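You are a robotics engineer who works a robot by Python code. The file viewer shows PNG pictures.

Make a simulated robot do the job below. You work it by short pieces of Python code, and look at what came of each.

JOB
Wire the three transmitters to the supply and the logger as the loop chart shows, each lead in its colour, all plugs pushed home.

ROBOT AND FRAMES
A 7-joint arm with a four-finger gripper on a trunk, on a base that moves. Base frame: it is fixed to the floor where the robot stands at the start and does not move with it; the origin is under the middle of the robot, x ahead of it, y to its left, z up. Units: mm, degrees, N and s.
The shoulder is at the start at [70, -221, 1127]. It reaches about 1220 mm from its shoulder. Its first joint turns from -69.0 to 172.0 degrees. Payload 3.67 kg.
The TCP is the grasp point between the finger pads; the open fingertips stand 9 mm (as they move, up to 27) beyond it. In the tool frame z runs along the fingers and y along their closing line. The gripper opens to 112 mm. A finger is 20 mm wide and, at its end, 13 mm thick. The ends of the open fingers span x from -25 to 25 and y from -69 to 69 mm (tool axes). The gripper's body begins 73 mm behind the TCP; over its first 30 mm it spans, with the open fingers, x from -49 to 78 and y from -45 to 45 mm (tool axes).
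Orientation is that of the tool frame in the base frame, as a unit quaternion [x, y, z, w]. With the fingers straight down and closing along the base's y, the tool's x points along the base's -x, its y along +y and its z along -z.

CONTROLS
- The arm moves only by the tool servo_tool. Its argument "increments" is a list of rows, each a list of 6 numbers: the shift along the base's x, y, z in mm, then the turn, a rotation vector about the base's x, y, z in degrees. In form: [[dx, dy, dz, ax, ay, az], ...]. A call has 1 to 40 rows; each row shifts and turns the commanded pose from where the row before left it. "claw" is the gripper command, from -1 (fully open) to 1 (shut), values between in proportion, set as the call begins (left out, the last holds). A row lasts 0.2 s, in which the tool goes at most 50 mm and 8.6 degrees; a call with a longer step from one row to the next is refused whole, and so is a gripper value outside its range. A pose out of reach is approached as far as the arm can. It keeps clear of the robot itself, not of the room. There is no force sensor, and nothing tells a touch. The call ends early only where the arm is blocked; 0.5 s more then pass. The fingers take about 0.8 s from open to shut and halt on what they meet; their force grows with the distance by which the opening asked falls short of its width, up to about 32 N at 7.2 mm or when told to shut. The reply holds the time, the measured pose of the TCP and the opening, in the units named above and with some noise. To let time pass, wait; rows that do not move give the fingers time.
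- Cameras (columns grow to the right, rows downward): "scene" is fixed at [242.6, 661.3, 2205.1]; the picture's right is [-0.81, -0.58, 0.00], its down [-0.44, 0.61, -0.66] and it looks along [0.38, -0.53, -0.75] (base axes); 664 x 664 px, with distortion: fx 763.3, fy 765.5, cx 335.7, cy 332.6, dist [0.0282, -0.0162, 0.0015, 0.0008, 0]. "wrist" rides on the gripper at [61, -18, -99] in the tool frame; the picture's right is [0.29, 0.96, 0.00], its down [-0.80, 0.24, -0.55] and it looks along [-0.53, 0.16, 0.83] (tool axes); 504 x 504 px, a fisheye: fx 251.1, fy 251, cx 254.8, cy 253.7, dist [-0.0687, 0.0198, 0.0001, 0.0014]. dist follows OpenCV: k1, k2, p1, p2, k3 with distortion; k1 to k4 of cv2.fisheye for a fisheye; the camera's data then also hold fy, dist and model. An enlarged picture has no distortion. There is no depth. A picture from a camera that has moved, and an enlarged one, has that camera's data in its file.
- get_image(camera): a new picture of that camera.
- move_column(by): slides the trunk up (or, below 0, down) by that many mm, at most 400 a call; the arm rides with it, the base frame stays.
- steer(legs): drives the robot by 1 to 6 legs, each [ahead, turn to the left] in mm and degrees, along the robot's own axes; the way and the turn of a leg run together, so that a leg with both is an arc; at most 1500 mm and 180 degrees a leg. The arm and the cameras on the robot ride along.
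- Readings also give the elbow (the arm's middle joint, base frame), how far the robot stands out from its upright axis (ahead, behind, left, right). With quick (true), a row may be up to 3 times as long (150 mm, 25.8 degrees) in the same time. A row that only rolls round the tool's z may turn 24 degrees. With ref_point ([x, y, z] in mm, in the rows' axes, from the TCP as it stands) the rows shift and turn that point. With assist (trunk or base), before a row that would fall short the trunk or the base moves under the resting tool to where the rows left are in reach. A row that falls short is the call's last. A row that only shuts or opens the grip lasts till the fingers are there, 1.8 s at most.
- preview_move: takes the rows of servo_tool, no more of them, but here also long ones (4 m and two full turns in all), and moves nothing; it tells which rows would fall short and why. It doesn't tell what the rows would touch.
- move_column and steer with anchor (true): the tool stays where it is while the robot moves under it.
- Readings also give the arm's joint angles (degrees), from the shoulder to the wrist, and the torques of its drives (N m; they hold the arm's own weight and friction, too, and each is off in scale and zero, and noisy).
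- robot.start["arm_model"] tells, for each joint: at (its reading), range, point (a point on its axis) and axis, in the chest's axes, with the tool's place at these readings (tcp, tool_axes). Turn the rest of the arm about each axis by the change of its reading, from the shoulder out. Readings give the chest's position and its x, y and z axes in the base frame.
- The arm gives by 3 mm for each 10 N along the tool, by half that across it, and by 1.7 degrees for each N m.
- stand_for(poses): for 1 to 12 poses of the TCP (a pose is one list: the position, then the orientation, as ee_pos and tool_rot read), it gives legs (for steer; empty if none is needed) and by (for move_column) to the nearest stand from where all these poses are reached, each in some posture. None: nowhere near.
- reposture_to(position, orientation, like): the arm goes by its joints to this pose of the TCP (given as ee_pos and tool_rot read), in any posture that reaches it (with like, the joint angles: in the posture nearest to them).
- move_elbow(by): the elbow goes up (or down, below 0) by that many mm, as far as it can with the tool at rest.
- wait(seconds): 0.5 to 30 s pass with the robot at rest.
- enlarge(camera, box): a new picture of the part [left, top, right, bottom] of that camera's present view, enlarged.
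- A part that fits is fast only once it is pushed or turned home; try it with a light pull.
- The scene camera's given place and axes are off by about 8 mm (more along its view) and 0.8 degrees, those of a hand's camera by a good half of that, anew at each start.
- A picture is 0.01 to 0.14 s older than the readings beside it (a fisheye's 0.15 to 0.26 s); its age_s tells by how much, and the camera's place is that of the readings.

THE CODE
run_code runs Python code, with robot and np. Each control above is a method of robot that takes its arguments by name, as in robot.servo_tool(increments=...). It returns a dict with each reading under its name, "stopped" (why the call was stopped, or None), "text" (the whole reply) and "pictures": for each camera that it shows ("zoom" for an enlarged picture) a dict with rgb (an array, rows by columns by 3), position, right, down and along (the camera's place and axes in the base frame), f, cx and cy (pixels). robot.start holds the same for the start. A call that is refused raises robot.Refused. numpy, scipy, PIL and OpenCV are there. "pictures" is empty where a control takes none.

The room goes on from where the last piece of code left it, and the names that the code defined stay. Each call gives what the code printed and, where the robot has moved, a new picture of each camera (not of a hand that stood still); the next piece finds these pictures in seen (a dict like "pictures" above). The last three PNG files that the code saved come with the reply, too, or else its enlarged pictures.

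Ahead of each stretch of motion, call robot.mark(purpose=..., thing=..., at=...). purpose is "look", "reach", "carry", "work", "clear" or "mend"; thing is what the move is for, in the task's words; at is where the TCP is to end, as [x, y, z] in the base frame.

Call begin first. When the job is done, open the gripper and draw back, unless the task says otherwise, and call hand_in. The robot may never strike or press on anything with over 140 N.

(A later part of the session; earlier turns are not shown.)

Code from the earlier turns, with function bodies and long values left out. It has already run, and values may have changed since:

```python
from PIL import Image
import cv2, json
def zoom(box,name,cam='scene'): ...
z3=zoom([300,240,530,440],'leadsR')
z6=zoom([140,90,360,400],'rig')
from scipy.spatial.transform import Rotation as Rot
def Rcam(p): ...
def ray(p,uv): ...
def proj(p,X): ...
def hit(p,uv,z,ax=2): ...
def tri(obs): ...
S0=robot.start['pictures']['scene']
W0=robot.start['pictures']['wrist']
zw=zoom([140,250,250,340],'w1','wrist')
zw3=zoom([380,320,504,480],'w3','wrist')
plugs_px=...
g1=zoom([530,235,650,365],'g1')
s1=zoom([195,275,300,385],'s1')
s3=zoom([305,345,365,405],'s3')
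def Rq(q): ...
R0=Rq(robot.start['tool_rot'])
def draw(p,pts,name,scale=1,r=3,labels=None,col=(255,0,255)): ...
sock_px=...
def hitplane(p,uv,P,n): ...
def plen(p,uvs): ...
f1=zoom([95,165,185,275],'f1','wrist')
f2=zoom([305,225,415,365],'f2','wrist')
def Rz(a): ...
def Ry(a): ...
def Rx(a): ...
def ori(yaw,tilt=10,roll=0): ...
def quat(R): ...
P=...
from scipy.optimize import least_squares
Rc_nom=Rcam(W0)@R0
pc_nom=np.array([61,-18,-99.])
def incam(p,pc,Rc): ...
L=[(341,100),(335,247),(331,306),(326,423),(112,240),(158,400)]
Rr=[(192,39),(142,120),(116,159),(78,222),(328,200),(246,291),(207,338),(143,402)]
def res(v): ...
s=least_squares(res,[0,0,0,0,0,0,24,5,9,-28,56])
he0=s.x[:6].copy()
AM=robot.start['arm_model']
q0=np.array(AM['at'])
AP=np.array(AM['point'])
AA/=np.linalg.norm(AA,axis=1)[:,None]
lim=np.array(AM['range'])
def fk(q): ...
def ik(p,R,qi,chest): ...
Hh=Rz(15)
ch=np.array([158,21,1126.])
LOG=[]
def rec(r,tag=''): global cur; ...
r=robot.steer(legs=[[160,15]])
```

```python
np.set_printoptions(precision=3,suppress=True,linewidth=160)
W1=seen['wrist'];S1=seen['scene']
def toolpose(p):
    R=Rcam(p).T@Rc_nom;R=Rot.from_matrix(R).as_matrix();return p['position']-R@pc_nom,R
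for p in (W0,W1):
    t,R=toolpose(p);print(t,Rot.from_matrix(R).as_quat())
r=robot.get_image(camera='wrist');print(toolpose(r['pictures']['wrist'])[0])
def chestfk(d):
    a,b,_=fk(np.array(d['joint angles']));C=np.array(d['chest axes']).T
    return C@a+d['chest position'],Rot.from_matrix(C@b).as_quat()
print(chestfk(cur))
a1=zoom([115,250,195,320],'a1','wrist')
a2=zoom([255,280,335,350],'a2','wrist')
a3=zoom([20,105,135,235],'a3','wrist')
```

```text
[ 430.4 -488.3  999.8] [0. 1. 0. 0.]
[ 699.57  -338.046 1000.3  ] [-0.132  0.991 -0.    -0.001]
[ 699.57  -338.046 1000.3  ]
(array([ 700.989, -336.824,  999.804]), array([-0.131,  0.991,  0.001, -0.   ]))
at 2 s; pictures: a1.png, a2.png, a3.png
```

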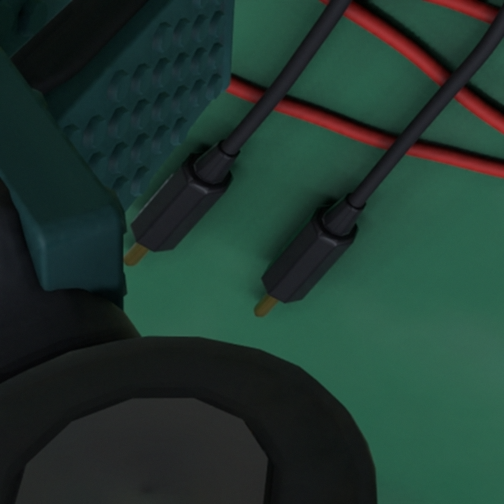

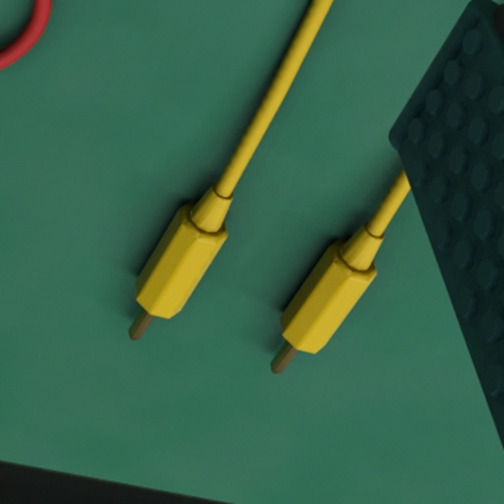

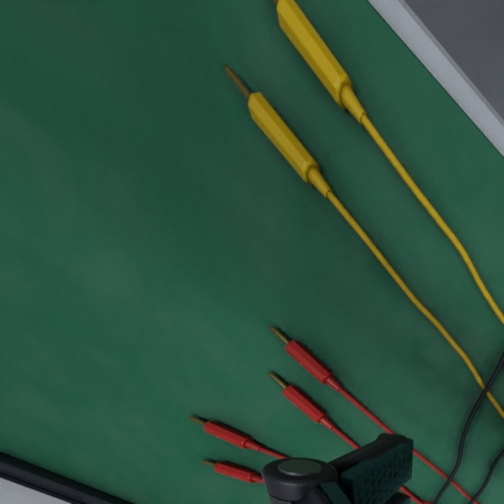

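```python
ST={}  # station: (pos,R)
def fuse(d,pic):
    t,R=toolpose(pic);a,qa=chestfk(d)
    p=(np.array(d['ee_pos'])+t+0.5*a)/2.5
    Rm=Rot.from_quat([Rot.from_matrix(R).as_quat(),np.array(d['tool_rot'])/np.linalg.norm(d['tool_rot']),qa]).mean([1,1,.5]).as_matrix()
    return p,Rm
ST[0]=fuse(robot.start,W0);ST[1]=fuse(cur,W1)
OBS=[] # (cam 'S' or station id or 'T', pic, name, uv, sigma)
def add(c,p,d,sg=1.5):
    for n,uv in d.items(): OBS.append((c,p,n,np.array(uv,float),sg))
add(0,zw,{'Y1b.t':(143,148),'Y1b.e':(307,219),'Y1a.t':(97,226),'Y1a.e':(254,294)})
add(0,zw3,{'Y3b.t':(150,118),'K2b.t':(170,63),'K2a.t':(150,74)})
add(1,a1,{'K1a.t':(127,264),'K1a.e':(229,151),'K1b.t':(258,315),'K1b.e':(354,203)},2)
add(1,a2,{'Y2a.t':(133,338),'Y2a.e':(224,193),'Y2b.t':(275,372),'Y2b.e':(376,232)},2)
add(1,a3,{'Y1a.t':(226,67),'Y1a.e':(329,195),'Y1b.e':(364,120),'R2b.t':(272,327),'R2a.t':(270,373),'R1b.t':(192,416),'R1a.t':(203,461)})
for n,(p,a,b,c) in plugs_px.items():
    if n[:2] in('Y1','K1','R1','R2','K2') or n=='Y3b': add('S',p,{n+'.t':a},1.2)
add('S',s3,{'Y2a.t':(161,190),'Y2a.e':(419,272),'Y2b.t':(82,336),'Y2b.e':(342,419)},2)
add('S',z3,{'Y1a.e':(544,264),'Y1b.e':(581,294),'K1a.e':(219,234),'K1b.e':(197,259)},1.2)
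Rs_nom=Rot.from_matrix(Rcam(S0)).as_matrix();ps_nom=S0['position'].copy();Rc_nom=Rot.from_matrix(Rc_nom).as_matrix()
def rv(v): return Rot.from_rotvec(np.radians(v)).as_matrix()
def he_of(v): return pc_nom+v[:3],Rc_nom@rv(v[3:6]).T
def finger_res(v,g):
    pc,Rc=he_of(v);xo,xi,zt_,zb,yb=g
    def pts(s): return [(xo,s*56,zt_),(xi,s*56,zt_),(-xi,s*56,zt_),(-xo,s*56,zt_),(xo,s*yb,zb),(xi,s*yb,zb),(-xi,s*yb,zb),(-xo,s*yb,zb)]
    a=proj(incam(f1,pc,Rc),pts(-1)[:4])-L[:4];b=proj(incam(f2,pc,Rc),pts(1))-Rr
    return np.r_[a.ravel()/3,b.ravel()/3,(zt_-8.5)/1.5]
CAL=dict(he=he0.copy(),sc=np.zeros(6),g=np.array([24.5,5.6,8.7,-33,58]),zp=864.,X={},st={})
def campic(c,p,he=None,sc=None,st=None):
    he=CAL['he'] if he is None else he;sc=CAL['sc'] if sc is None else sc
    if isinstance(c,str) and c=='S': return incam(p,ps_nom+sc[:3],Rs_nom@rv(sc[3:]).T)
    pc,Rc=he_of(he)
    if isinstance(c,str) and c=='T': return incam(p,pc,Rc)
    t,R=ST[c];d=(CAL['st'].get(c,np.zeros(6)) if st is None else st);t=t+d[:3];R=rv(d[3:])@R
    return incam(p,t+R@pc,Rc@R.T)
EXTRA=[]
def ba(verbose=True):
    names=sorted({o[2] for o in OBS});sts=sorted({o[0] for o in OBS if o[0]!='S'})
    for n in names:
        if n not in CAL['X']:
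            ob=[(campic(o[0],o[1]),o[3]) for o in OBS if o[2]==n]
            CAL['X'][n]=hit(ob[0][0],ob[0][1],CAL['zp']) if '.' in n else (tri(ob)[0] if len({o[0] for o in OBS if o[2]==n})>1 else hit(ob[0][0],ob[0][1],1040,0))
    groups={}
    for o in OBS: groups.setdefault((o[0],id(o[1])),[]).append(o)
    x0=np.r_[CAL['he'],CAL['sc'],CAL['g'],CAL['zp'],np.concatenate([CAL['st'].get(s,np.zeros(6)) for s in sts]),np.concatenate([CAL['X'][n] for n in names])]
    def un(x):
        k=18;st={s:x[k+6*i:k+6*i+6] for i,s in enumerate(sts)};k+=6*len(sts)
        return x[:6],x[6:12],x[12:17],x[17],st,{n:x[k+3*i:k+3*i+3] for i,n in enumerate(names)}
    def f(x,rep=False):
        he,sc,g,zp,st,X=un(x);o=[he[:3]/5,he[3:]/0.4,sc[:3]/8,sc[3:]/0.7,finger_res(he,g)]
        for s in sts: o+=[st[s][:3]/0.6,st[s][3:]/0.1]
        for (c,_),G in groups.items():
            e=(np.atleast_2d(proj(campic(c,G[0][1],he,sc,st.get(c)),[X[a[2]] for a in G]))-[a[3] for a in G])/np.array([a[4] for a in G])[:,None];o.append(e.ravel())
            if rep:
                for a,ee in zip(G,e):
                    if np.abs(ee).max()>2.2: print('  big',c,a[2],ee)
        o.append(np.array([(X[n][2]-zp)/0.4 for n in names if '.' in n]))
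        for fn in EXTRA: o.append(fn(X))
        return np.concatenate(o)
    s=least_squares(f,x0,loss='soft_l1',f_scale=2,x_scale='jac',max_nfev=25)
    he,sc,g,zp,st,X=un(s.x);CAL.update(he=he,sc=sc,g=g,zp=zp);CAL['st'].update(st);CAL['X'].update(X)
    sd=np.sqrt(np.diag(np.linalg.pinv(s.jac.T@s.jac)));f(s.x,True)
    print('rms',np.sqrt(np.mean(s.fun**2)),'\nhe',he,sd[:6],'\nsc',sc,sd[6:12],'\ng',g,'zp',zp,sd[17])
    if verbose:
        for k in sts: print(k,st[k])
ba()
for n,x in CAL['X'].items(): print(n,x)
```

```text
rms 0.5627296443226084 
he [ 6.503  1.025 -5.113 -0.036  0.154 -0.334] [0.524 0.461 1.52  0.147 0.206 0.147] 
sc [-5.629 -0.318 -2.393  0.448  0.148 -0.409] [6.595 5.738 5.983 0.178 0.22  0.172] 
g [ 24.745   5.113   8.828 -34.879  58.03 ] zp 866.3967446655834 1.8135184221099132
0 [-0.021  0.012  0.185  0.035 -0.001 -0.012]
1 [ 0.051 -0.01  -0.171 -0.03   0.014  0.009]
K1a.e [ 866.243 -393.801  866.566]
K1a.t [ 917.911 -404.393  866.247]
K1b.e [ 865.828 -361.706  866.486]
K1b.t [ 917.655 -369.269  866.288]
K2a.t [707.202  15.756 866.328]
K2b.t [670.158  26.767 866.2  ]
R1a.t [ 878.163 -597.526  866.411]
R1b.t [ 835.393 -603.455  866.355]
R2a.t [ 757.483 -544.375  866.39 ]
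R2b.t [ 722.814 -545.015  866.404]
Y1a.e [ 630.656 -517.897  866.429]
Y1a.t [ 613.761 -570.536  866.394]
Y1b.e [ 591.749 -506.386  866.269]
Y1b.t [ 576.678 -559.342  866.503]
Y2a.e [ 821.058 -194.097  866.451]
Y2a.t [ 875.639 -181.746  866.293]
Y2b.e [ 812.418 -155.092  866.547]
Y2b.t [ 866.832 -142.633  866.414]
Y3b.t [835.929 126.435 866.561]
at 2 s; pictures: none, as the robot has not moved
```

```python
np.set_printoptions(precision=2,suppress=True,linewidth=160)
from scipy.spatial.transform import Slerp
from scipy.interpolate import CubicSpline, PchipInterpolator
CMD=[ST[1][0].copy(),ST[1][1].copy()]
def claw_of(w): return float(np.clip(1-2*w/112,-1,1))
def mkrows(wps,v=42,w=7.5,ease=True,minrows=1):
    """wps: list of (pos,R); a smooth path from CMD through them"""
    Ps=np.array([CMD[0]]+[np.array(a,float) for a,_ in wps]);Rs=Rot.from_matrix([CMD[1]]+[b for _,b in wps])
    dl=np.linalg.norm(np.diff(Ps,axis=0),axis=1);da=np.degrees((Rs[1:]*Rs[:-1].inv()).magnitude())
    u=np.r_[0,np.cumsum(np.maximum(np.maximum(dl/v,da/w),1e-3))]
    cs=PchipInterpolator(u,Ps) if len(Ps)>2 else (lambda t:Ps[0]+np.outer(t/u[-1],Ps[1]-Ps[0]));sl=Slerp(u,Rs)
    n=max(minrows,int(np.ceil(u[-1]+(1.0 if ease and u[-1]>1.5 else 0))))
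    while True:
        wt=np.ones(n)
        if ease and n>=3: wt[0]=wt[-1]=0.5
        t=np.clip(np.r_[0,np.cumsum(wt)]/wt.sum()*u[-1],0,u[-1]);X=cs(t);Q=sl(t)
        rows=np.c_[np.diff(X,axis=0),np.degrees((Q[1:]*Q[:-1].inv()).as_rotvec())]
        if np.linalg.norm(rows[:,:3],axis=1).max()<49.5 and np.linalg.norm(rows[:,3:],axis=1).max()<8.5: return rows
        n+=1
def send(rows,width=None,tag=''):
    rows=np.array(rows,float);kw={} if width is None else dict(claw=claw_of(width))
    r=robot.servo_tool(increments=np.round(rows,4).tolist(),**kw)
    for x in rows: CMD[0]=CMD[0]+x[:3];CMD[1]=rv(x[3:])@CMD[1]
    d=rec(r,tag);d['cmd']=(CMD[0].copy(),CMD[1].copy())
    print('   meas-cmd',np.array(r['ee_pos'])-CMD[0],np.degrees(Rot.from_matrix(Rq(r['tool_rot'])@CMD[1].T).as_rotvec()))
    if r['stopped']: print(r['text'])
    return r
def go(wps,width=None,tag='',pad=0,**k):
    rows=mkrows(wps,**k)
    if pad: rows=np.r_[rows,np.zeros((pad,6))]
    return send(rows,width,tag)
def station():
    p=robot.get_image(camera='wrist')['pictures']['wrist'];k=max(ST)+1;ST[k]=fuse(cur,p);cur['st']=k;cur['W']=p
    print('station',k,ST[k][0],'fused-cmd',ST[k][0]-CMD[0],np.degrees(Rot.from_matrix(ST[k][1]@CMD[1].T).as_rotvec()),'cam',toolpose(p)[0]-CMD[0],'fk',chestfk(cur)[0]-CMD[0]);return k,p
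tgt=np.array([863,-361.3,975.])
print(robot.preview_move(increments=mkrows([(tgt,ori(-8.3,4))]).tolist())['text'])
robot.mark(purpose='reach',thing='black lead',at=[863,-361,888])
r=go([(tgt,ori(-8.3,4))],width=30,tag='aboveK1b');print(r['pictures'].keys())
k2,W2=station()
```

```text
every row is in reach
aboveK1b t 3.5 pos [863.4, -358.8, 974.1] q [0.073, 0.997, -0.003, 0.035] grip 30.1 stop None 
   j [154.6, 14.3, -30.2, 115.5, 3.7, -31.6, -12.6] tq [29.42, -17.89, -1.0, -11.28, -0.02, -0.04, 0.01]
   meas-cmd [ 0.4  2.5 -0.9] [-0.05 -0.02 -0.08]
dict_keys([])
station 2 [ 862.7  -359.22  974.72] fused-cmd [-0.3   2.08 -0.28] [-0.04 -0.02 -0.11] cam [-0.97  1.17  0.47] fk [-0.39  3.04 -0.56]
at 4 s; pictures: scene, wrist
```

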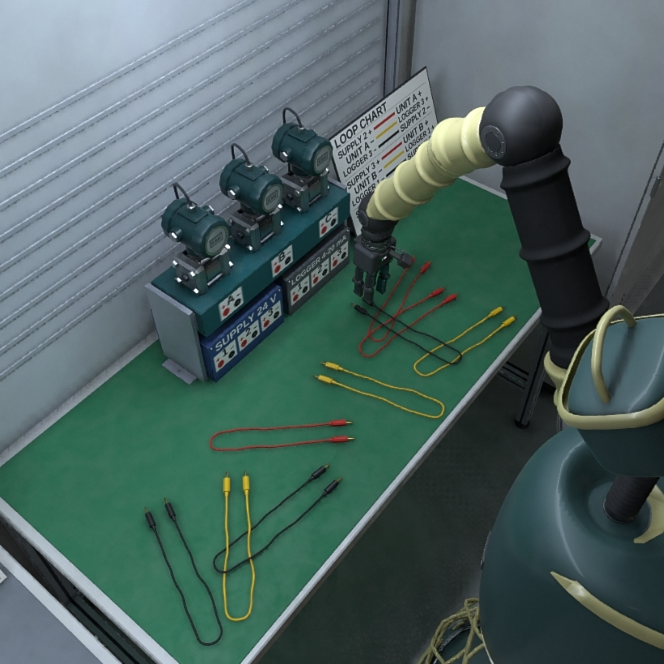

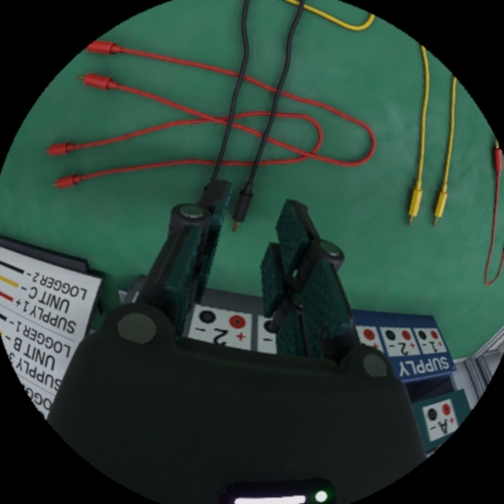

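```python
b1=zoom([195,165,315,300],'b1','wrist')
b2=zoom([185,285,295,360],'b2','wrist')
b3=zoom([350,305,470,445],'b3','wrist')
```

```text
at 4 s; pictures: b1.png, b2.png, b3.png
```

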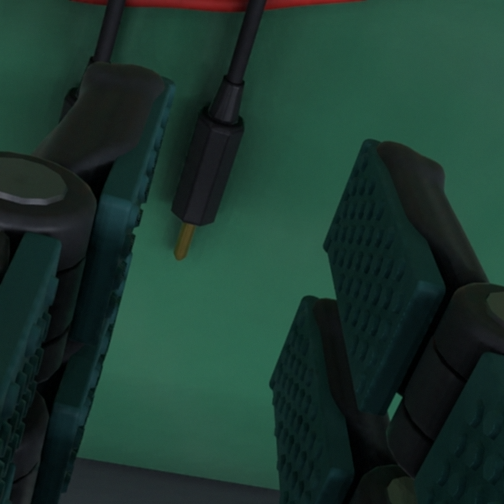

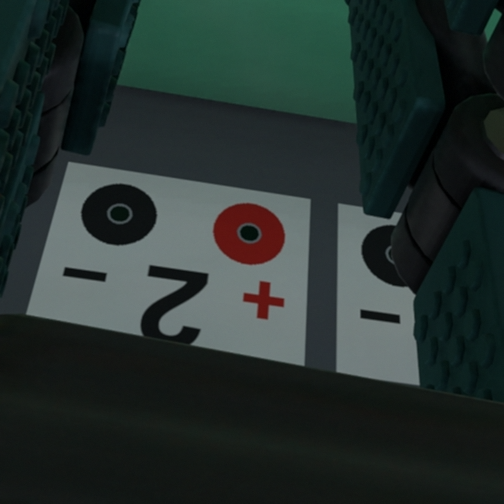

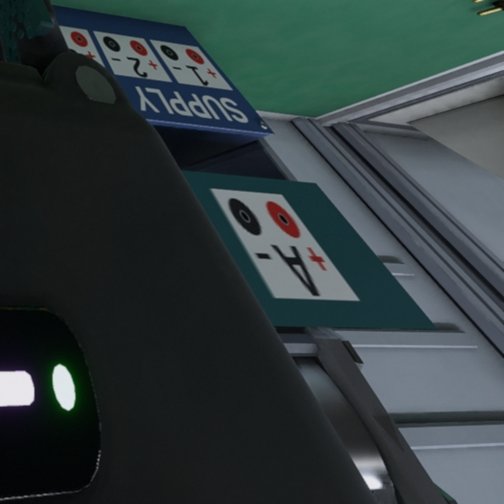

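```python
g4=zoom([330,205,435,320],'g4')
b4=zoom([395,170,460,240],'b4','wrist')
b5=zoom([40,130,110,200],'b5','wrist')
```

```text
at 4 s; pictures: g4.png, b4.png, b5.png
```

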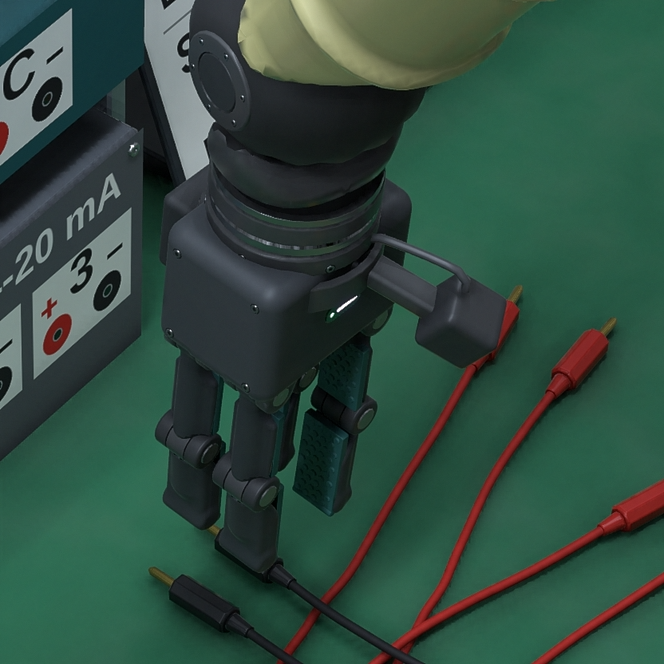

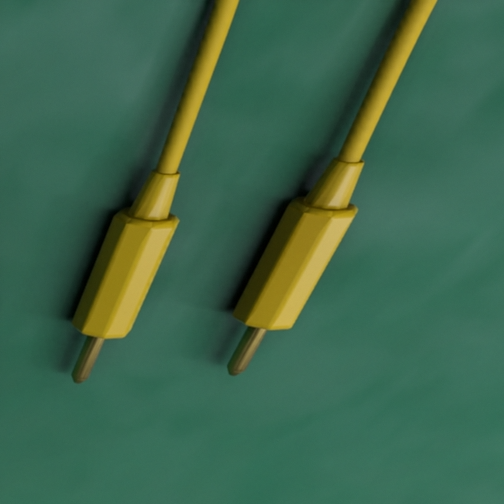

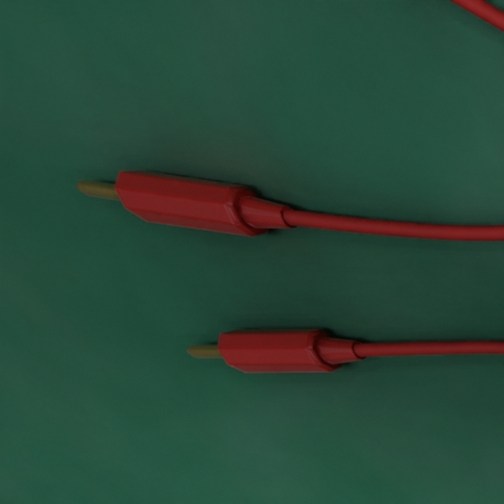

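```python
b6=zoom([358,318,448,358],'b6','wrist')
b7=zoom([415,385,475,445],'b7','wrist')
g5=zoom([345,285,385,325],'g5')
```

```text
at 4 s; pictures: b6.png, b7.png, g5.png
```

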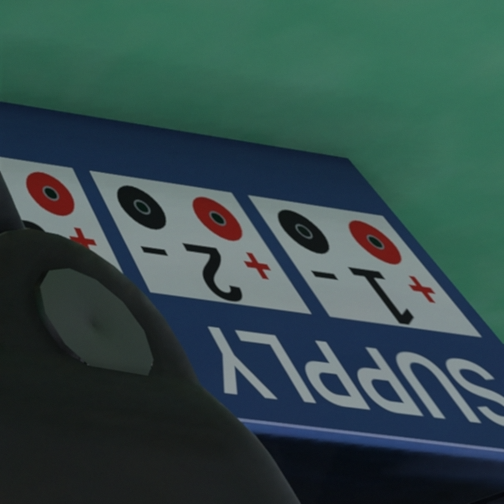

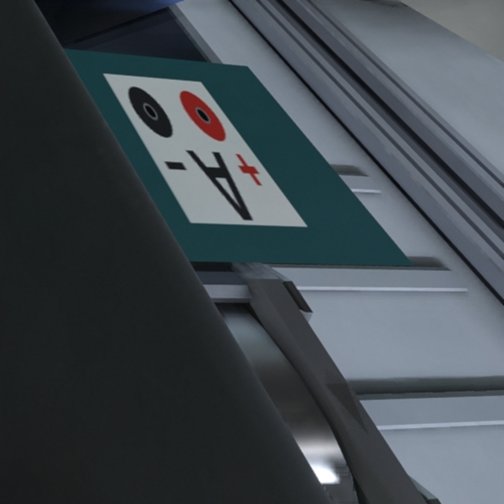

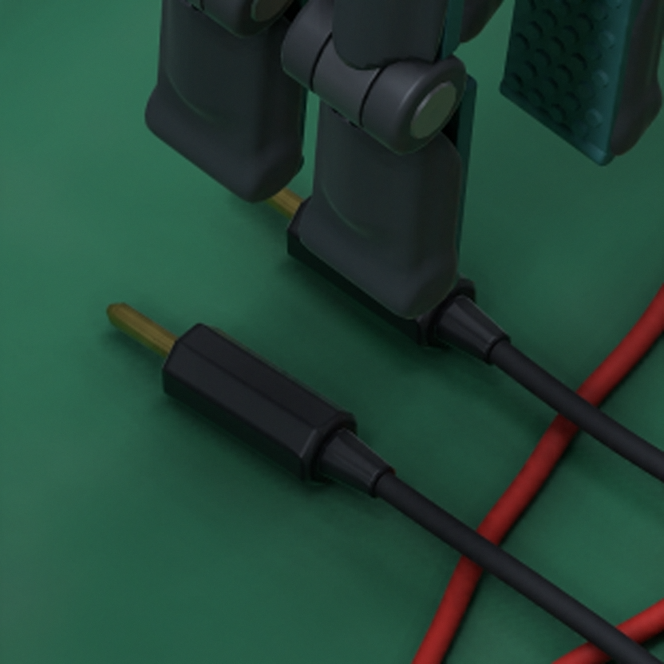

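```python
def refine_sock(c,p,uv,xplane=1015,yaw=-2.0):
    q=campic(c,p);X=hit(q,uv,xplane,0);ey=Rz(yaw)[:,1];ez=np.array([0,0,1.])
    g=np.arange(-13,13.01,0.1);U,V=np.meshgrid(g,g);Pn=X+U.reshape(-1,1)*ey+V.reshape(-1,1)*ez
    m=proj(q,Pn).astype(np.float32).reshape(len(g),len(g),2)
    im=cv2.remap(p['rgb'],m[...,0],m[...,1],cv2.INTER_LINEAR).astype(float)[...,1]
    im=cv2.GaussianBlur(im,(0,0),1.5);pts=[]
    for a in np.radians(np.arange(0,360,5)):
        rr=np.arange(6.5,11.5,0.05);v=cv2.remap(im.astype(np.float32),((rr*np.cos(a)+13)/0.1).astype(np.float32)[None],((rr*np.sin(a)+13)/0.1).astype(np.float32)[None],cv2.INTER_LINEAR)[0]
        gr=np.gradient(v)
        if v[-1]-v[0]>25:
            w=np.maximum(gr-0.4*gr.max(),0);r_=(rr*w).sum()/w.sum();pts.append((r_*np.cos(a),r_*np.sin(a)))
    pts=np.array(pts);s=least_squares(lambda x:np.hypot(pts[:,0]-x[0],pts[:,1]-x[1])-x[2],[0,0,9.],loss='cauchy',f_scale=0.15)
    return proj(q,X+s.x[0]*ey+s.x[1]*ez),s.x,len(pts)
for k,(p,uv) in sock_px.items():
    u,x,n=refine_sock('S',p,uv);add('S',p,{k:u},0.7);print(k,u-uv,x[2],n,end=' | ')
for p,d in ((b2,{'L2-':(119,214),'L2+':(249,233)}),(b6,{'S3+':(50,193),'S2-':(142,207),'S2+':(217,218),'S1-':(303,231),'S1+':(375,241)}),(b7,{'A-':(151,111),'A+':(204,115)})):
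    for k,uv in d.items():
        u,x,n=refine_sock(2,p,uv);add(2,p,{k:u},0.8);print(k,u-uv,x[2],n,end=' | ')
add(2,b1,{'K1b.t':(180,259),'K1b.e':(233,84)})
add(2,b4,{'Y2a.t':(77,382),'Y2a.e':(167,174),'Y2b.t':(232,374),'Y2b.e':(350,163)},2.5)
add(2,b5,{'R1b.t':(78,187),'R1a.t':(187,352)},2.5)
add('S',g5,{'K1b.t':(108,310),'K1b.e':(383,481),'K1a.e':(498,348)},3)
add(2,b6,{'supBL':(348,158)},2);add('S',s1,{'supBL':(139,650),'shelfBL':(80,376),'shelfTL':(52,240)},2.5);add(2,b7,{'shelfBL':(247,67),'shelfTL':(409,265)},2.5)
OBS[:]=[o for o in OBS if not(o[0]==1 and o[2] in('K1a.t','K1b.t'))]
SK=list(sock_px)
def rigc(X):
    o=[]
    for grp in (['S1+','S1-','S2+','S2-','S3+','S3-'],['L1+','L1-','L2+','L2-','L3+','L3-'],['A+','A-','B+','B-','C+','C-']):
        A=np.array([X[k] for k in grp]);o+=list((A[:,2]-A[:,2].mean())/0.1)
        a,b=A[0,:2],A[-1,:2];d=(b-a)/np.linalg.norm(b-a);o+=[(d[0]*(x[1]-a[1])-d[1]*(x[0]-a[0]))/0.1 for x in A[1:-1]]
    o.append((X['S1+'][2]-X['L1+'][2])/0.2)
    ln=[np.linalg.norm(X[k+'+']-X[k+'-']) for k in('S1','S2','S3','L1','L2','L3','A','B','C')];o+=list((np.array(ln)-np.mean(ln))/0.1)
    return np.array(o)
EXTRA[:]=[rigc]
print();ba()
for n,x in CAL['X'].items(): print(n,x)
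pc,Rc=he_of(CAL['he'])
print(hit(campic('T',b1),[(366,141),(323,247),(303,298),(270,385),(426,286)],15,1))
```

```text
S1+ [-0.11 -0.1 ] 9.454572211544837 72 | S1- [0.5  0.06] 9.493672717887522 72 | S2+ [-0.26 -1.21] 9.469178590921002 72 | S2- [-0.38 -0.56] 9.531890725066116 72 | S3+ [-0.25 -0.05] 9.570407535184463 72 | S3- [-0.33 -0.91] 9.57981302208305 72 | A+ [-0.48 -0.31] 9.483944795384593 72 | A- [-0.1 -0.5] 9.565743995203292 72 | L1+ [-0.9  -0.41] 9.676442725936827 72 | L1- [-0.44 -1.19] 9.665088194275015 72 | L2+ [-0.54 -0.35] 9.676869538168164 72 | L2- [-0.24 -0.12] 9.757906718915509 72 | L3+ [ 0.24 -0.15] 9.76818411678232 72 | L3- [-0.85 -0.87] 9.760605596017818 72 | B+ [-0.14  0.14] 9.617017866916148 72 | B- [-0.26 -0.58] 9.64560610204881 72 | C+ [ 0.35 -0.37] 9.749569431794852 72 | C- [-0.6  0.8] 9.81445864556828 72 | L2- [-0.18 -0.78] 9.699156290612837 72 | L2+ [-0.21 -0.35] 9.532293316167504 72 | S3+ [-0.44 -0.08] 9.00854442248404 72 | S2- [-1.13 -0.37] 8.87281241011504 72 | S2+ [-0.4  -0.12] 8.73116379397035 72 | S1- [-0.38 -0.31] 8.662601892687462 72 | S1+ [-0.78  0.5 ] 8.565954114422345 72 | A- [-1.59 -0.27] 8.89391131974573 72 | A+ [-2.38 -0.39] 8.706497672784911 72 | 
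  big 0 K2b.t [2.6  1.15]
  big S R1b.t [2.44 2.34]
  big S S1+ [ 0.23 10.49]
  big S S1- [6.08 2.5 ]
  big S S2+ [-2.53  8.23]
  big S S2- [2.67 1.02]
  big S S3+ [-2.51  3.45]
  big S S3- [ 2.85 -3.47]
  big S A+ [ 1.12 62.43]
  big S A- [-0.5  50.11]
  big S L1+ [ 0.27 -9.25]
  big S L1- [ -1.28 -16.71]
  big S L2+ [-64.55  34.84]
  big S L2- [-65.31  26.63]
  big S L3+ [  1.2  -50.02]
  big S L3- [ -0.97 -56.46]
  big S B+ [ 2.43 -1.94]
  big S B- [ -0.65 -11.41]
  big S C+ [  0.54 -58.1 ]
  big S C- [ -3.34 -65.86]
  big 2 L2+ [-4.4  -8.91]
  big 2 S3+ [-2.03  5.73]
  big 2 S2- [-4.1   3.32]
  big 2 S2+ [5.44 2.64]
  big 2 S1+ [10.96 -0.54]
  big 2 A- [-20.72 -47.45]
  big 2 A+ [-11.37 -48.3 ]
  big 2 K1b.t [1.28 5.31]
  big 2 Y2a.t [2.44 0.77]
  big 2 Y2b.t [3.02 0.2 ]
  big 2 Y2b.e [ 0.25 -2.56]
  big S K1b.t [3.75 0.06]
rms 13.523402705753524 
he [ 5.19  1.21 -4.17  0.01  0.52 -0.06] [0.54 0.41 1.64 0.12 0.2  0.14] 
sc [-6.09  0.31 -1.62  0.42  0.15 -0.36] [6.26 5.25 5.73 0.16 0.21 0.17] 
g [ 24.41   5.01   9.59 -34.69  56.56] zp 864.752788220711 1.9215922453667902
0 [ 0.22 -0.15  1.04  0.05 -0.09  0.03]
1 [ 1.25 -0.52 -0.08 -0.02 -0.06 -0.02]
2 [ 1.94 -1.67 -1.94  0.06  2.12 -0.32]
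K1a.e [ 867.12 -395.67  865.07]
K1a.t [ 918.93 -403.21  864.79]
K1b.e [ 866.03 -363.25  865.14]
K1b.t [ 918.69 -370.49  864.34]
K2a.t [708.33  14.74 864.67]
K2b.t [671.1   25.87 864.57]
R1a.t [ 878.1  -598.8   864.82]
R1b.t [ 834.4  -604.95  864.86]
R2a.t [ 758.63 -546.14  864.78]
R2b.t [ 723.83 -546.72  864.8 ]
Y1a.e [ 631.14 -519.15  864.83]
Y1a.t [ 613.92 -571.86  864.92]
Y1b.e [ 592.2  -507.49  864.74]
Y1b.t [ 577.23 -560.54  864.91]
Y2a.e [ 823.04 -195.68  864.57]
Y2a.t [ 877.56 -183.77  864.02]
Y2b.e [ 814.5  -156.61  864.65]
Y2b.t [ 868.95 -144.65  864.09]
Y3b.t [837.23 125.75 864.89]
A+ [1031.6   -69.42 1014.  ]
A- [1032.37 -106.33 1013.97]
B+ [1035.48 -248.36 1013.73]
B- [1036.21 -285.28 1013.71]
C+ [1039.36 -429.16 1013.71]
C- [1040.13 -466.07 1013.71]
L1+ [1037.3  -306.35  872.22]
L1- [1037.38 -343.26  872.14]
L2+ [1037.51 -357.35  872.28]
L2- [1037.61 -394.29  872.24]
L3+ [1037.89 -471.76  872.11]
L3- [1037.99 -508.68  872.11]
S1+ [1033.66  -33.34  895.96]
S1- [1032.01  -70.16  896.07]
S2+ [1030.21 -107.39  896.01]
S2- [1028.55 -144.13  896.06]
S3+ [1026.72 -182.7   896.06]
S3- [1025.08 -219.5   896.  ]
shelfBL [1039.87  -13.06 1005.14]
shelfTL [1041.59  -14.43 1073.31]
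supBL [1036.06  -11.98  851.91]
[[ 23.94  15.    27.81]
 [  3.97  15.    29.03]
 [ -6.58  15.    29.21]
 [-25.93  15.    28.71]
 [ 26.46  15.   -21.45]]
at 4 s; pictures: none, as the robot has not moved
```

```python
CAL.update(he=np.array([6.5,1,-5.1,0,0.15,-0.33]),sc=np.array([-5.6,-.3,-2.4,.45,.15,-.41]),st={})
for k,(p,uv) in sock_px.items():
    q=campic('S',p);CAL['X'][k]=hitplane(q,uv,np.array([1030,-10,860.]),Rz(-3)[:,0])
for k in('shelfBL','shelfTL','supBL'): CAL['X'].pop(k)
ba();ba()
for n,x in CAL['X'].items(): print(n,x)
print(hit(campic('T',b1),[(366,141),(323,247),(303,298),(270,385),(426,286)],15,1))
```

```text
rms 0.4782207899563802 
he [ 6.67  1.22 -5.24  0.02  0.1  -0.27] [0.43 0.32 1.5  0.09 0.15 0.12] 
sc [-6.37  4.43  1.58  0.44  0.09 -0.46] [5.15 4.13 4.21 0.11 0.16 0.14] 
g [ 24.77   5.12   8.69 -34.98  58.09] zp 865.7570139463298 1.6980394601788604
0 [-0.11 -0.07  0.15  0.05  0.   -0.02]
1 [ 0.95 -0.18 -0.23 -0.02 -0.05 -0.02]
2 [-0.7   0.24  0.06 -0.    0.05  0.03]
rms 0.47822078270808865 
he [ 6.67  1.22 -5.24  0.02  0.1  -0.27] [0.43 0.32 1.5  0.09 0.15 0.12] 
sc [-6.37  4.43  1.58  0.44  0.09 -0.46] [5.15 4.13 4.21 0.11 0.16 0.14] 
g [ 24.77   5.12   8.69 -34.98  58.09] zp 865.7570177603482 1.6980391979946234
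0 [-0.11 -0.07  0.15  0.05  0.   -0.02]
1 [ 0.95 -0.18 -0.23 -0.02 -0.05 -0.02]
2 [-0.7   0.24  0.06 -0.    0.05  0.03]
K1a.e [ 868.06 -394.6   866.05]
K1a.t [ 919.74 -402.12  865.76]
K1b.e [ 867.61 -361.74  866.17]
K1b.t [ 920.63 -368.56  865.55]
K2a.t [709.14  17.29 865.68]
K2b.t [671.94  28.41 865.55]
R1a.t [ 881.48 -599.66  865.75]
R1b.t [ 837.82 -605.3   865.71]
R2a.t [ 759.07 -545.4   865.74]
R2b.t [ 724.21 -545.96  865.76]
Y1a.e [ 631.64 -518.41  865.83]
Y1a.t [ 614.61 -571.23  865.81]
Y1b.e [ 592.6  -506.79  865.66]
Y1b.t [ 577.53 -559.93  865.85]
Y2a.e [ 823.44 -193.65  865.71]
Y2a.t [ 878.14 -181.35  865.56]
Y2b.e [ 814.83 -154.51  865.78]
Y2b.t [ 869.39 -142.14  865.6 ]
Y3b.t [838.5  128.28 865.92]
A+ [1030.69  -68.64 1038.59]
A- [1028.61 -102.58 1038.59]
B+ [1020.89 -228.27 1038.59]
B- [1018.8  -262.22 1038.59]
C+ [1011.07 -387.87 1038.59]
C- [1008.99 -421.82 1038.58]
L1+ [1017.76 -279.8   904.43]
L1- [1015.66 -313.76  904.41]
L2+ [1013.19 -353.67  904.4 ]
L2- [1011.08 -387.64  904.4 ]
L3+ [1008.61 -427.49  904.42]
L3- [1006.51 -461.43  904.41]
S1+ [1033.02  -30.27  904.49]
S1- [1030.93  -64.22  904.5 ]
S2+ [1028.46 -104.08  904.5 ]
S2- [1026.37 -138.04  904.5 ]
S3+ [1023.91 -177.97  904.49]
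S3- [1021.81 -211.92  904.49]
shelfBL [1035.03   -6.1  1015.39]
shelfTL [1035.15   -6.11 1084.59]
supBL [1034.36   -6.97  860.52]
[[ 24.74  15.    25.9 ]
 [  4.99  15.    26.66]
 [ -5.4   15.    26.6 ]
 [-24.39  15.    25.67]
 [ 27.62  15.   -23.14]]
at 4 s; pictures: none, as the robot has not moved
```

```python
def stpose(k):
    t,R=ST[k];d=CAL['st'].get(k,np.zeros(6));return t+d[:3],rv(d[3:])@R
def scene_in_tool(p,k):
    q=campic('S',p);t,R=stpose(k);return incam(p,R.T@(q['position']-t),Rcam(q)@R)
G1=scene_in_tool(g1,0);G4=scene_in_tool(g4,2)
for a,b in [((253,276),(178,254)),((348,317),(255,309)),((229,352),(166,330)),((321,392),(246,387)),((190,287),(162,260)),((205,222),(166,200)),((325,270),(330,268)),((316,92),(220,80))]:
    print(tri([(G1,a),(G4,b)]))
def box(x0,x1,y0,y1,z0,z1): return [(x,y,z) for x in(x0,x1) for y in(y0,y1) for z in(z0,z1)]
def drawbox(p,b,im):
    uv=proj(p,b)
    for i in range(8):
        for j in range(i):
            if bin(i^j).count('1')==1: cv2.line(im,tuple(np.round(uv[i]).astype(int)),tuple(np.round(uv[j]).astype(int)),(255,0,255),1,cv2.LINE_AA)
for G,n in((G1,'g1o'),(G4,'g4o')):
    im=np.ascontiguousarray((255*(G['rgb']/255.)**0.6).astype(np.uint8));drawbox(G,box(-49,-30,-18,18,-110,-73),im);Image.fromarray(im).save(n+'.png')
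```

```text
(array([ -20.67,   39.6 , -126.25]), [0.7, 0.7])
(array([  17.73,   40.56, -127.45]), [0.8, 0.8])
(array([-19.44,  43.95, -89.21]), [0.1, 0.1])
(array([ 17.87,  40.63, -85.81]), [0.6, 0.6])
(array([-47.4 ,  15.35, -84.55]), [0.1, 0.1])
(array([ -49.45,   13.56, -115.95]), [1.6, 1.6])
(array([-10.15, -40.5 , -68.25]), [0.3, 0.3])
(array([ -22.76,   22.69, -204.11]), [3.6, 3.6])
at 4 s; pictures: g1o.png, g4o.png
```

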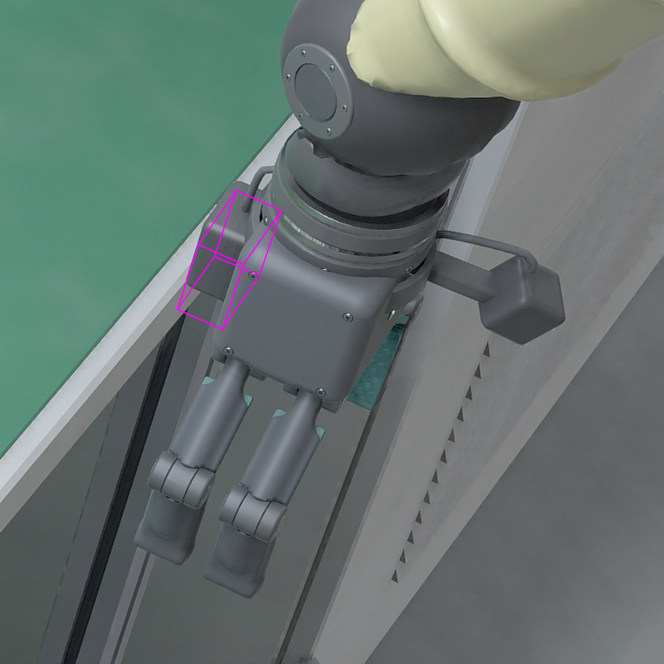

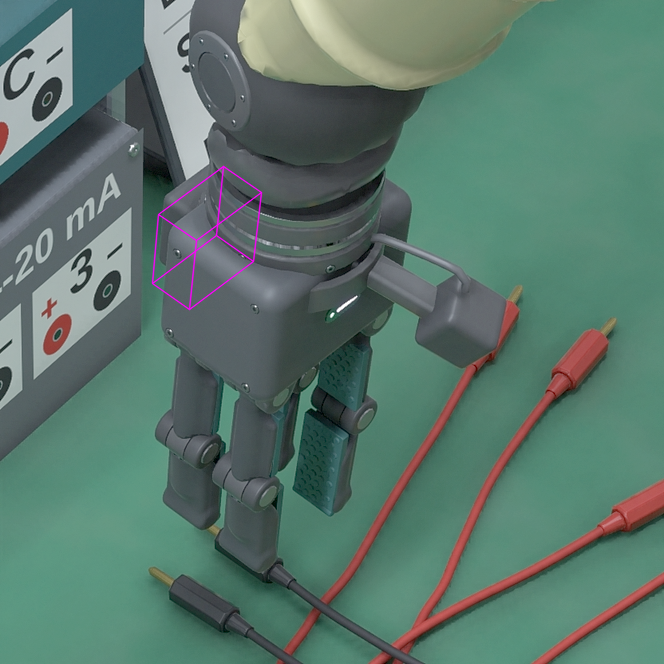

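```python
X=CAL['X'];d=X['L3-']-X['S1+'];RY=np.degrees(np.arctan2(d[0],-d[1]));print('rig yaw',RY);NX=Rz(RY)[:,0];NY=Rz(RY)[:,1]
for u,uv in (('A',(260,320)),('B',(379,228)),('C',(487,149))):
    c=(X[u+'+']+X[u+'-'])/2;h=hitplane(campic('S',z6),uv,c,NY);print(u,h,'setback',(h-c)@NX)
def plugfit(obs,x0):
    pass
# plug dimensions: overlay of a model on close views
def plugmodel(tip,dirv,pin=15,body=29,boot=11,r=6.5,n=8,ph=22.5):
    dirv=dirv/np.linalg.norm(dirv);a=np.cross([0,0,1.],dirv);a/=np.linalg.norm(a);b=np.cross(dirv,a)
    ring=lambda s,r,n=n:[tip-s*dirv+r*(np.cos(t)*a+np.sin(t)*b) for t in np.radians(ph+np.arange(n)*360/n)]
    return [ring(pin,r),ring(pin+body,r),ring(pin+body+boot,2.8,12),ring(1.5,2,12)]
def overlay(q,rings,name,gam=0.6,im=None):
    if im is None: im=np.ascontiguousarray((255*(q['rgb']/255.)**gam).astype(np.uint8))
    for rg in rings: cv2.polylines(im,[np.round(np.atleast_2d(proj(q,rg))*16).astype(np.int32)],True,(255,0,255),1,cv2.LINE_AA,4)
    if name: Image.fromarray(im).save(name+'.png')
    return im
im=overlay(campic('S',s3),plugmodel(X['Y2a.t'],X['Y2a.t']-X['Y2a.e'],pin=16,body=29,boot=11,r=7),None)
overlay(campic('S',s3),plugmodel(X['Y2b.t'],X['Y2b.t']-X['Y2b.e'],pin=15,body=30,boot=11,r=7.5,n=6,ph=0),'o1',im=im)
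im=overlay(campic(2,b4),plugmodel(X['Y2a.t'],X['Y2a.t']-X['Y2a.e'],pin=16,body=29,boot=11,r=7),None)
overlay(campic(2,b4),plugmodel(X['Y2b.t'],X['Y2b.t']-X['Y2b.e'],pin=15,body=30,boot=11,r=7.5,n=6,ph=0),'o2',im=im)
b8=zoom([222,180,262,240],'b8','wrist');overlay(campic(2,b8),plugmodel(X['K1b.t'],X['K1b.t']-X['K1b.e'],pin=15,body=28,boot=10.5,r=7),'o3',gam=0.45)
```

```text
rig yaw -3.518453643195914
A [1042.86  -86.42 1219.14] setback 13.236942062112822
B [1034.45 -246.15 1219.15] setback 14.63503169774704
C [1024.78 -405.75 1215.34] setback 14.772619300658826
at 4 s; pictures: o2.png, b8.png, o3.png
```

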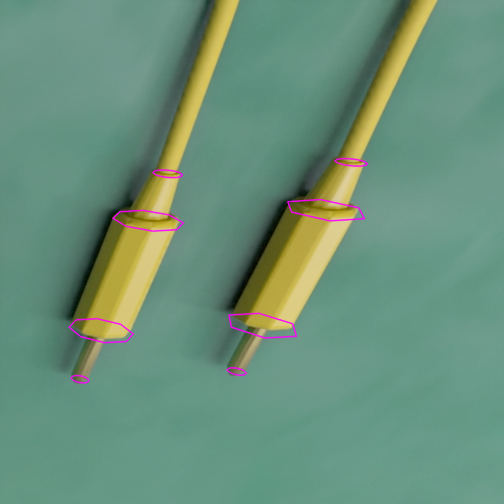

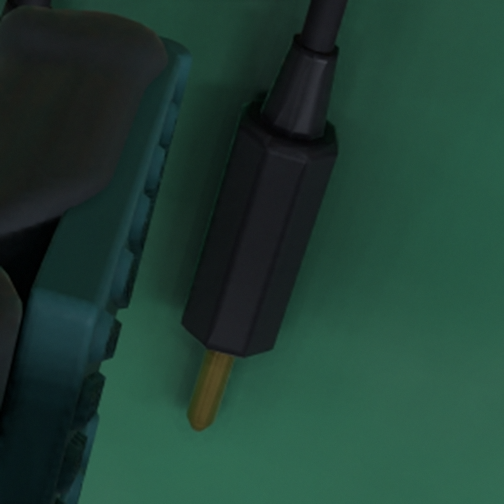

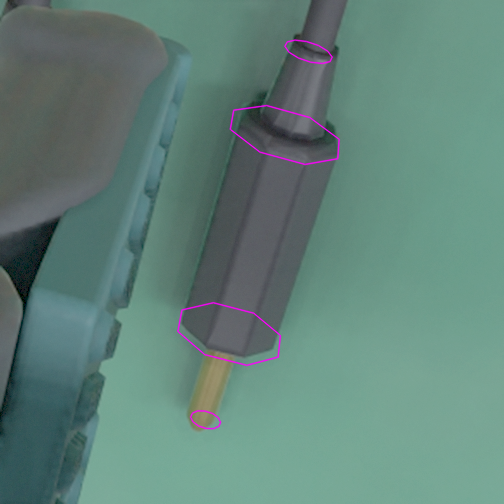

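```python
pc_given=pc_nom+np.array([1.15,-1.45,-0.9])
def toolpose(p):
    R=Rot.from_matrix(Rcam(p).T@Rc_nom).as_matrix();return p['position']-R@pc_given,R
ST[0]=fuse(robot.start,W0);ST[1]=fuse(LOG[0],W1);ST[2]=fuse(LOG[1],W2);ba()
OFF=stpose(2)[0]-CMD[0];print('OFF',OFF)
PIN,BODY,TOT=15.,30.,55.
TILT=5.;EE=16.;ZTIP=26.4
def grasp_pose(tip,end,c=0.4,e=None,tilt=None):
    e=EE if e is None else e;tilt=TILT if tilt is None else tilt
    d=np.array(tip)-end;yaw=np.degrees(np.arctan2(d[1],d[0]));dv=Rz(yaw)[:,0]
    F=(np.array(tip)+end)/2+dv*(TOT/2-PIN);F[2]=CAL['zp'];th=np.radians(tilt)
    za=ZTIP-(6-c-(50+e)*np.sin(th))/np.cos(th);R=ori(yaw,tilt)
    return F-R@np.array([-25-e,0,za]),R,yaw
X=CAL['X'];gp,gR,yaw=grasp_pose(X['K1b.t'],X['K1b.e']);print(gp,yaw)
r=go([(gp+[0,0,3]-OFF,gR)],width=26,tag='atK1b',v=35)
k3,W3=station()
b9=zoom([215,250,305,340],'b9','wrist');g6=zoom([340,280,400,340],'g6');b10=zoom([120,190,240,310],'b10','wrist')
```

```text
rms 0.4838350571905538 
he [ 6.67  1.23 -5.27  0.03  0.1  -0.27] [0.43 0.32 1.5  0.09 0.15 0.12] 
sc [-6.22  5.04  1.51  0.44  0.08 -0.45] [5.15 4.16 4.22 0.11 0.16 0.14] 
g [ 24.78   5.12   8.67 -35.01  58.1 ] zp 865.4155944964169 1.6999271824499305
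0 [-0.12 -0.07  0.15  0.05  0.01 -0.02]
1 [ 1.08 -0.24 -0.21 -0.03 -0.05 -0.03]
2 [-0.77  0.29  0.06  0.    0.05  0.03]
OFF [-0.52  2.87 -0.55]
[ 864.2  -360.66  888.29] -7.339809359335116
atK1b t 4.8 pos [865.5, -364.7, 892.1] q [0.066, 0.997, -0.003, 0.041] grip 26.2 stop None 
   j [147.9, 18.9, -28.0, 115.8, 3.3, -22.9, -13.7] tq [30.0, -18.51, -0.04, -8.42, 0.1, 0.18, 0.12]
   meas-cmd [ 0.78 -1.17  0.25] [ 0.01  0.29 -0.24]
station 3 [ 865.41 -363.99  892.26] fused-cmd [ 0.69 -0.45  0.41] [-0.03  0.29 -0.23] cam [ 0.97 -0.35  0.56] fk [-0.06  0.77  0.42]
at 5 s; pictures: scene, wrist, b9.png, g6.png, b10.png
```

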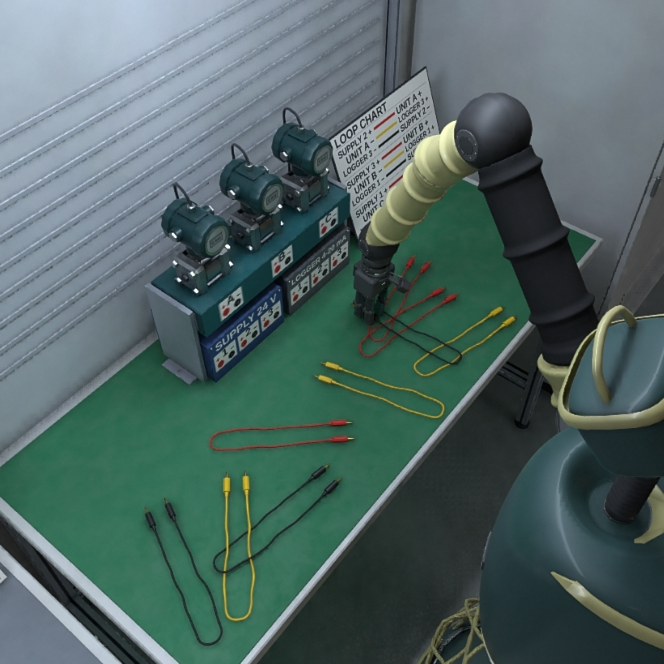

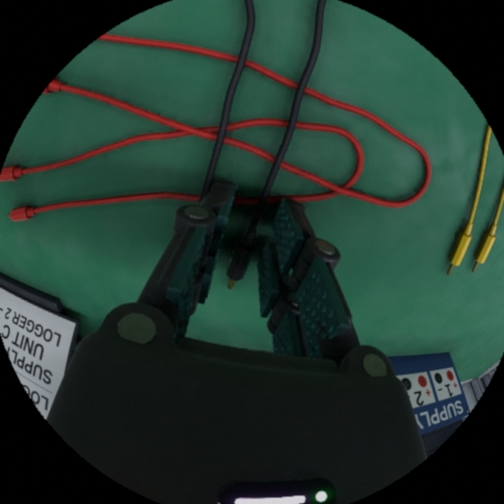

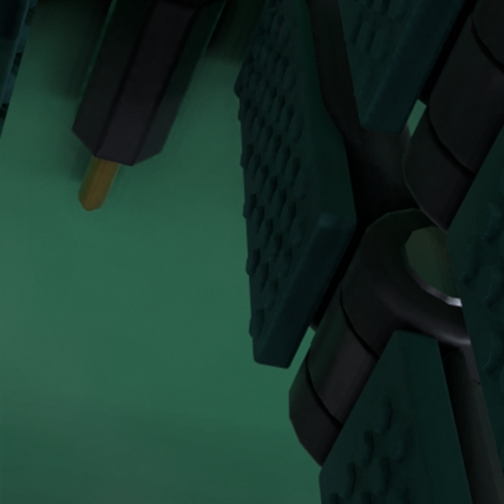

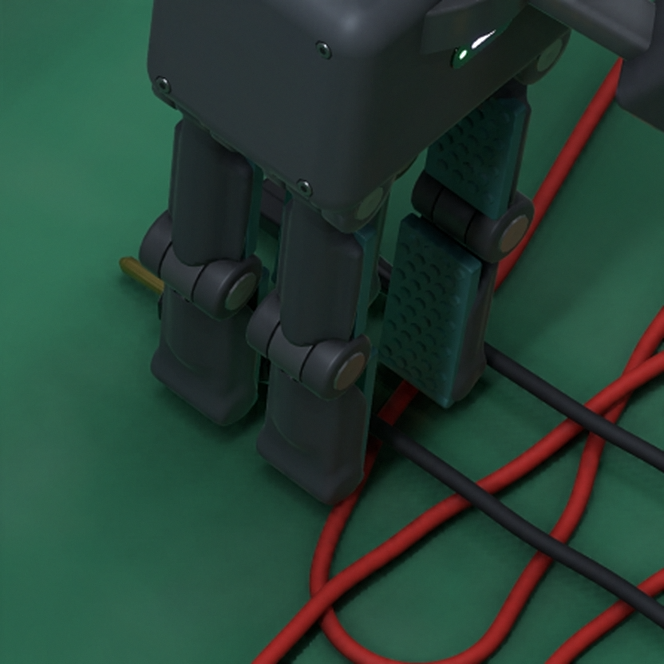

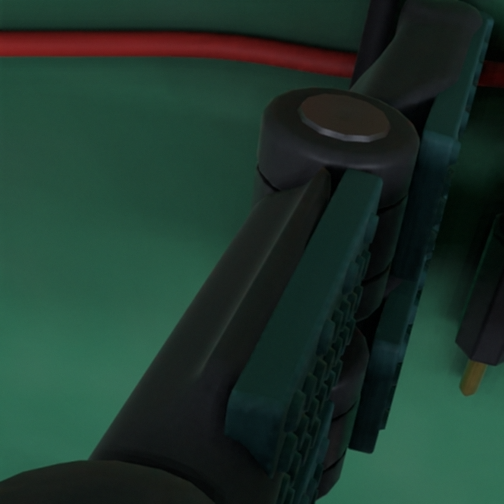

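```python
b11=zoom([435,215,504,285],'b11','wrist');b12=zoom([395,355,470,405],'b12','wrist');b13=zoom([215,170,305,260],'b13','wrist')
```

```text
at 5 s; pictures: b11.png, b12.png, b13.png
```

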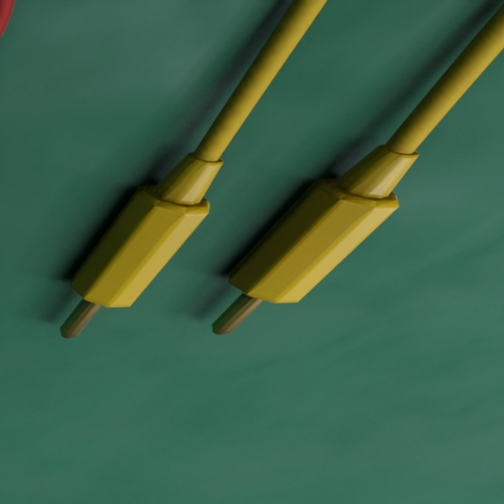

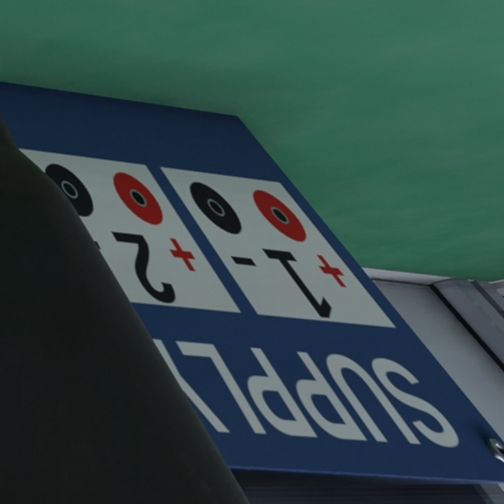

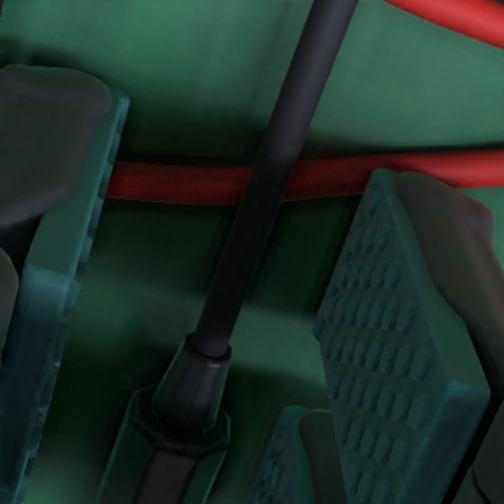

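```python
add(3,b11,{'Y2a.t':(64,336),'Y2a.e':(207,157),'Y2b.t':(216,332),'Y2b.e':(402,150)},2.5)
add(3,b9,{'K1b.t':(87,210)},2.5);add(3,b13,{'K1b.e':(210,346)},2.5);add(3,b12,{'supBL':(237,116)},2)
for k,uv in {'S2+':(138,198),'S1-':(215,207),'S1+':(279,215)}.items():
    u,x,n=refine_sock(3,b12,uv,xplane=1030,yaw=RY);add(3,b12,{k:u},0.9)
ba();X=CAL['X']
for n in('K1b.t','K1b.e','K1a.t','K1a.e','supBL','S3-','L1-'):print(n,X[n])
t,R=stpose(3);print(t,t-CMD[0])
print('tip corners in tool',hit(campic('T',b13),[(374,170),(314,333),(285,406)],13,1),hit(campic('T',b13),[(130,97)],-13,1))
G6=scene_in_tool(g6,3);print('scene+wrist corner',tri([(G6,(446,408)),(campic('T',b13),(130,97))]),hit(G6,[(446,408),(378,366)],-13,1))
print('lowest tip z',(t+R@[25,0,26.4])[2],'table',CAL['zp']-6)
rc=hit(campic(3,b13),[(110,180),(240,186),(380,174),(500,167)],CAL['zp']-4);print((rc-t)@R)
print('plug in tool',(X['K1b.t']-t)@R,(X['K1b.e']-t)@R)
```

```text
rms 0.5178350289905553 
he [ 6.5   1.34 -5.41  0.04  0.19 -0.21] [0.4  0.31 1.5  0.08 0.14 0.11] 
sc [-7.3   4.87  1.62  0.47  0.02 -0.49] [5.09 3.84 4.08 0.1  0.15 0.14] 
g [ 24.75   5.12   8.66 -35.17  57.97] zp 865.0997941069345 1.6513593969947415
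0 [-0.18 -0.13  0.15  0.05  0.01 -0.02]
1 [ 1.33 -0.32 -0.38 -0.04 -0.06 -0.05]
2 [-0.69 -0.28 -0.   -0.   -0.02  0.03]
3 [-0.07  0.84  0.21  0.02  0.09  0.01]
K1b.t [ 921.54 -369.09  864.86]
K1b.e [ 868.05 -361.32  865.69]
K1a.t [ 920.35 -402.29  865.1 ]
K1a.e [ 868.55 -394.53  865.44]
supBL [1035.39   -6.96  859.92]
S3- [1022.6  -212.04  904.07]
L1- [1016.33 -313.9   903.99]
[ 865.33 -363.15  892.47] [0.61 0.38 0.62]
tip corners in tool [[24.36 13.   27.32]
 [ 5.09 13.   26.21]
 [-5.05 13.   26.69]] [ 21.77 -13.    35.42]
scene+wrist corner (array([ 24.86, -13.26,  26.39]), [0.1, 0.1]) [[ 25.17 -13.    26.02]
 [  6.28 -13.    28.4 ]]
lowest tip z 864.1419589113441 table 859.0997941069345
[[ 14.14 -12.91  30.34]
 [ 17.63   0.54  30.05]
 [ 23.39  14.27  29.57]
 [ 27.9   26.    29.19]]
plug in tool [-54.09   1.53  32.07] [-0.29  2.2  26.89]
at 5 s; pictures: none, as the robot has not moved
```

```python
OFF=stpose(3)[0]-CMD[0]
gp,gR,yaw=grasp_pose(X['K1b.t'],X['K1b.e']);dv=Rz(yaw)[:,0];print(gp,yaw)
a=gp-OFF+dv*19+[0,0,4.5]-CMD[0];rot=np.degrees(Rot.from_matrix(gR@CMD[1].T).as_rotvec())
rows=[np.r_[a,rot],[0,0,-4.3,0,0,0],np.r_[-dv*3+[0,0,-.2],0,0,0],np.r_[-dv*16,0,0,0]]
r=send(rows,width=22,tag='sweep')
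k4,W4=station()
b14=zoom([200,170,320,300],'b14','wrist');g7=zoom([340,280,400,340],'g7')
```

```text
[ 864.46 -360.8   887.98] -8.26581046416032
sweep t 6.0 pos [865.9, -361.5, 892.8] q [0.073, 0.996, -0.002, 0.046] grip 22.5 stop None 
   j [147.9, 18.8, -27.9, 116.0, 3.8, -22.3, -13.1] tq [23.47, -14.55, -0.7, -3.05, -0.22, -0.72, 0.03]
   meas-cmd [ 2.06 -0.32  5.44] [ 0.11 -0.3  -0.11]
station 4 [ 866.74 -360.39  892.43] fused-cmd [2.89 0.79 5.07] [ 0.12 -0.24 -0.11] cam [3.78 2.49 4.82] fk [ 2.78 -0.39  4.84]
at 6 s; pictures: scene, wrist, b14.png, g7.png
```

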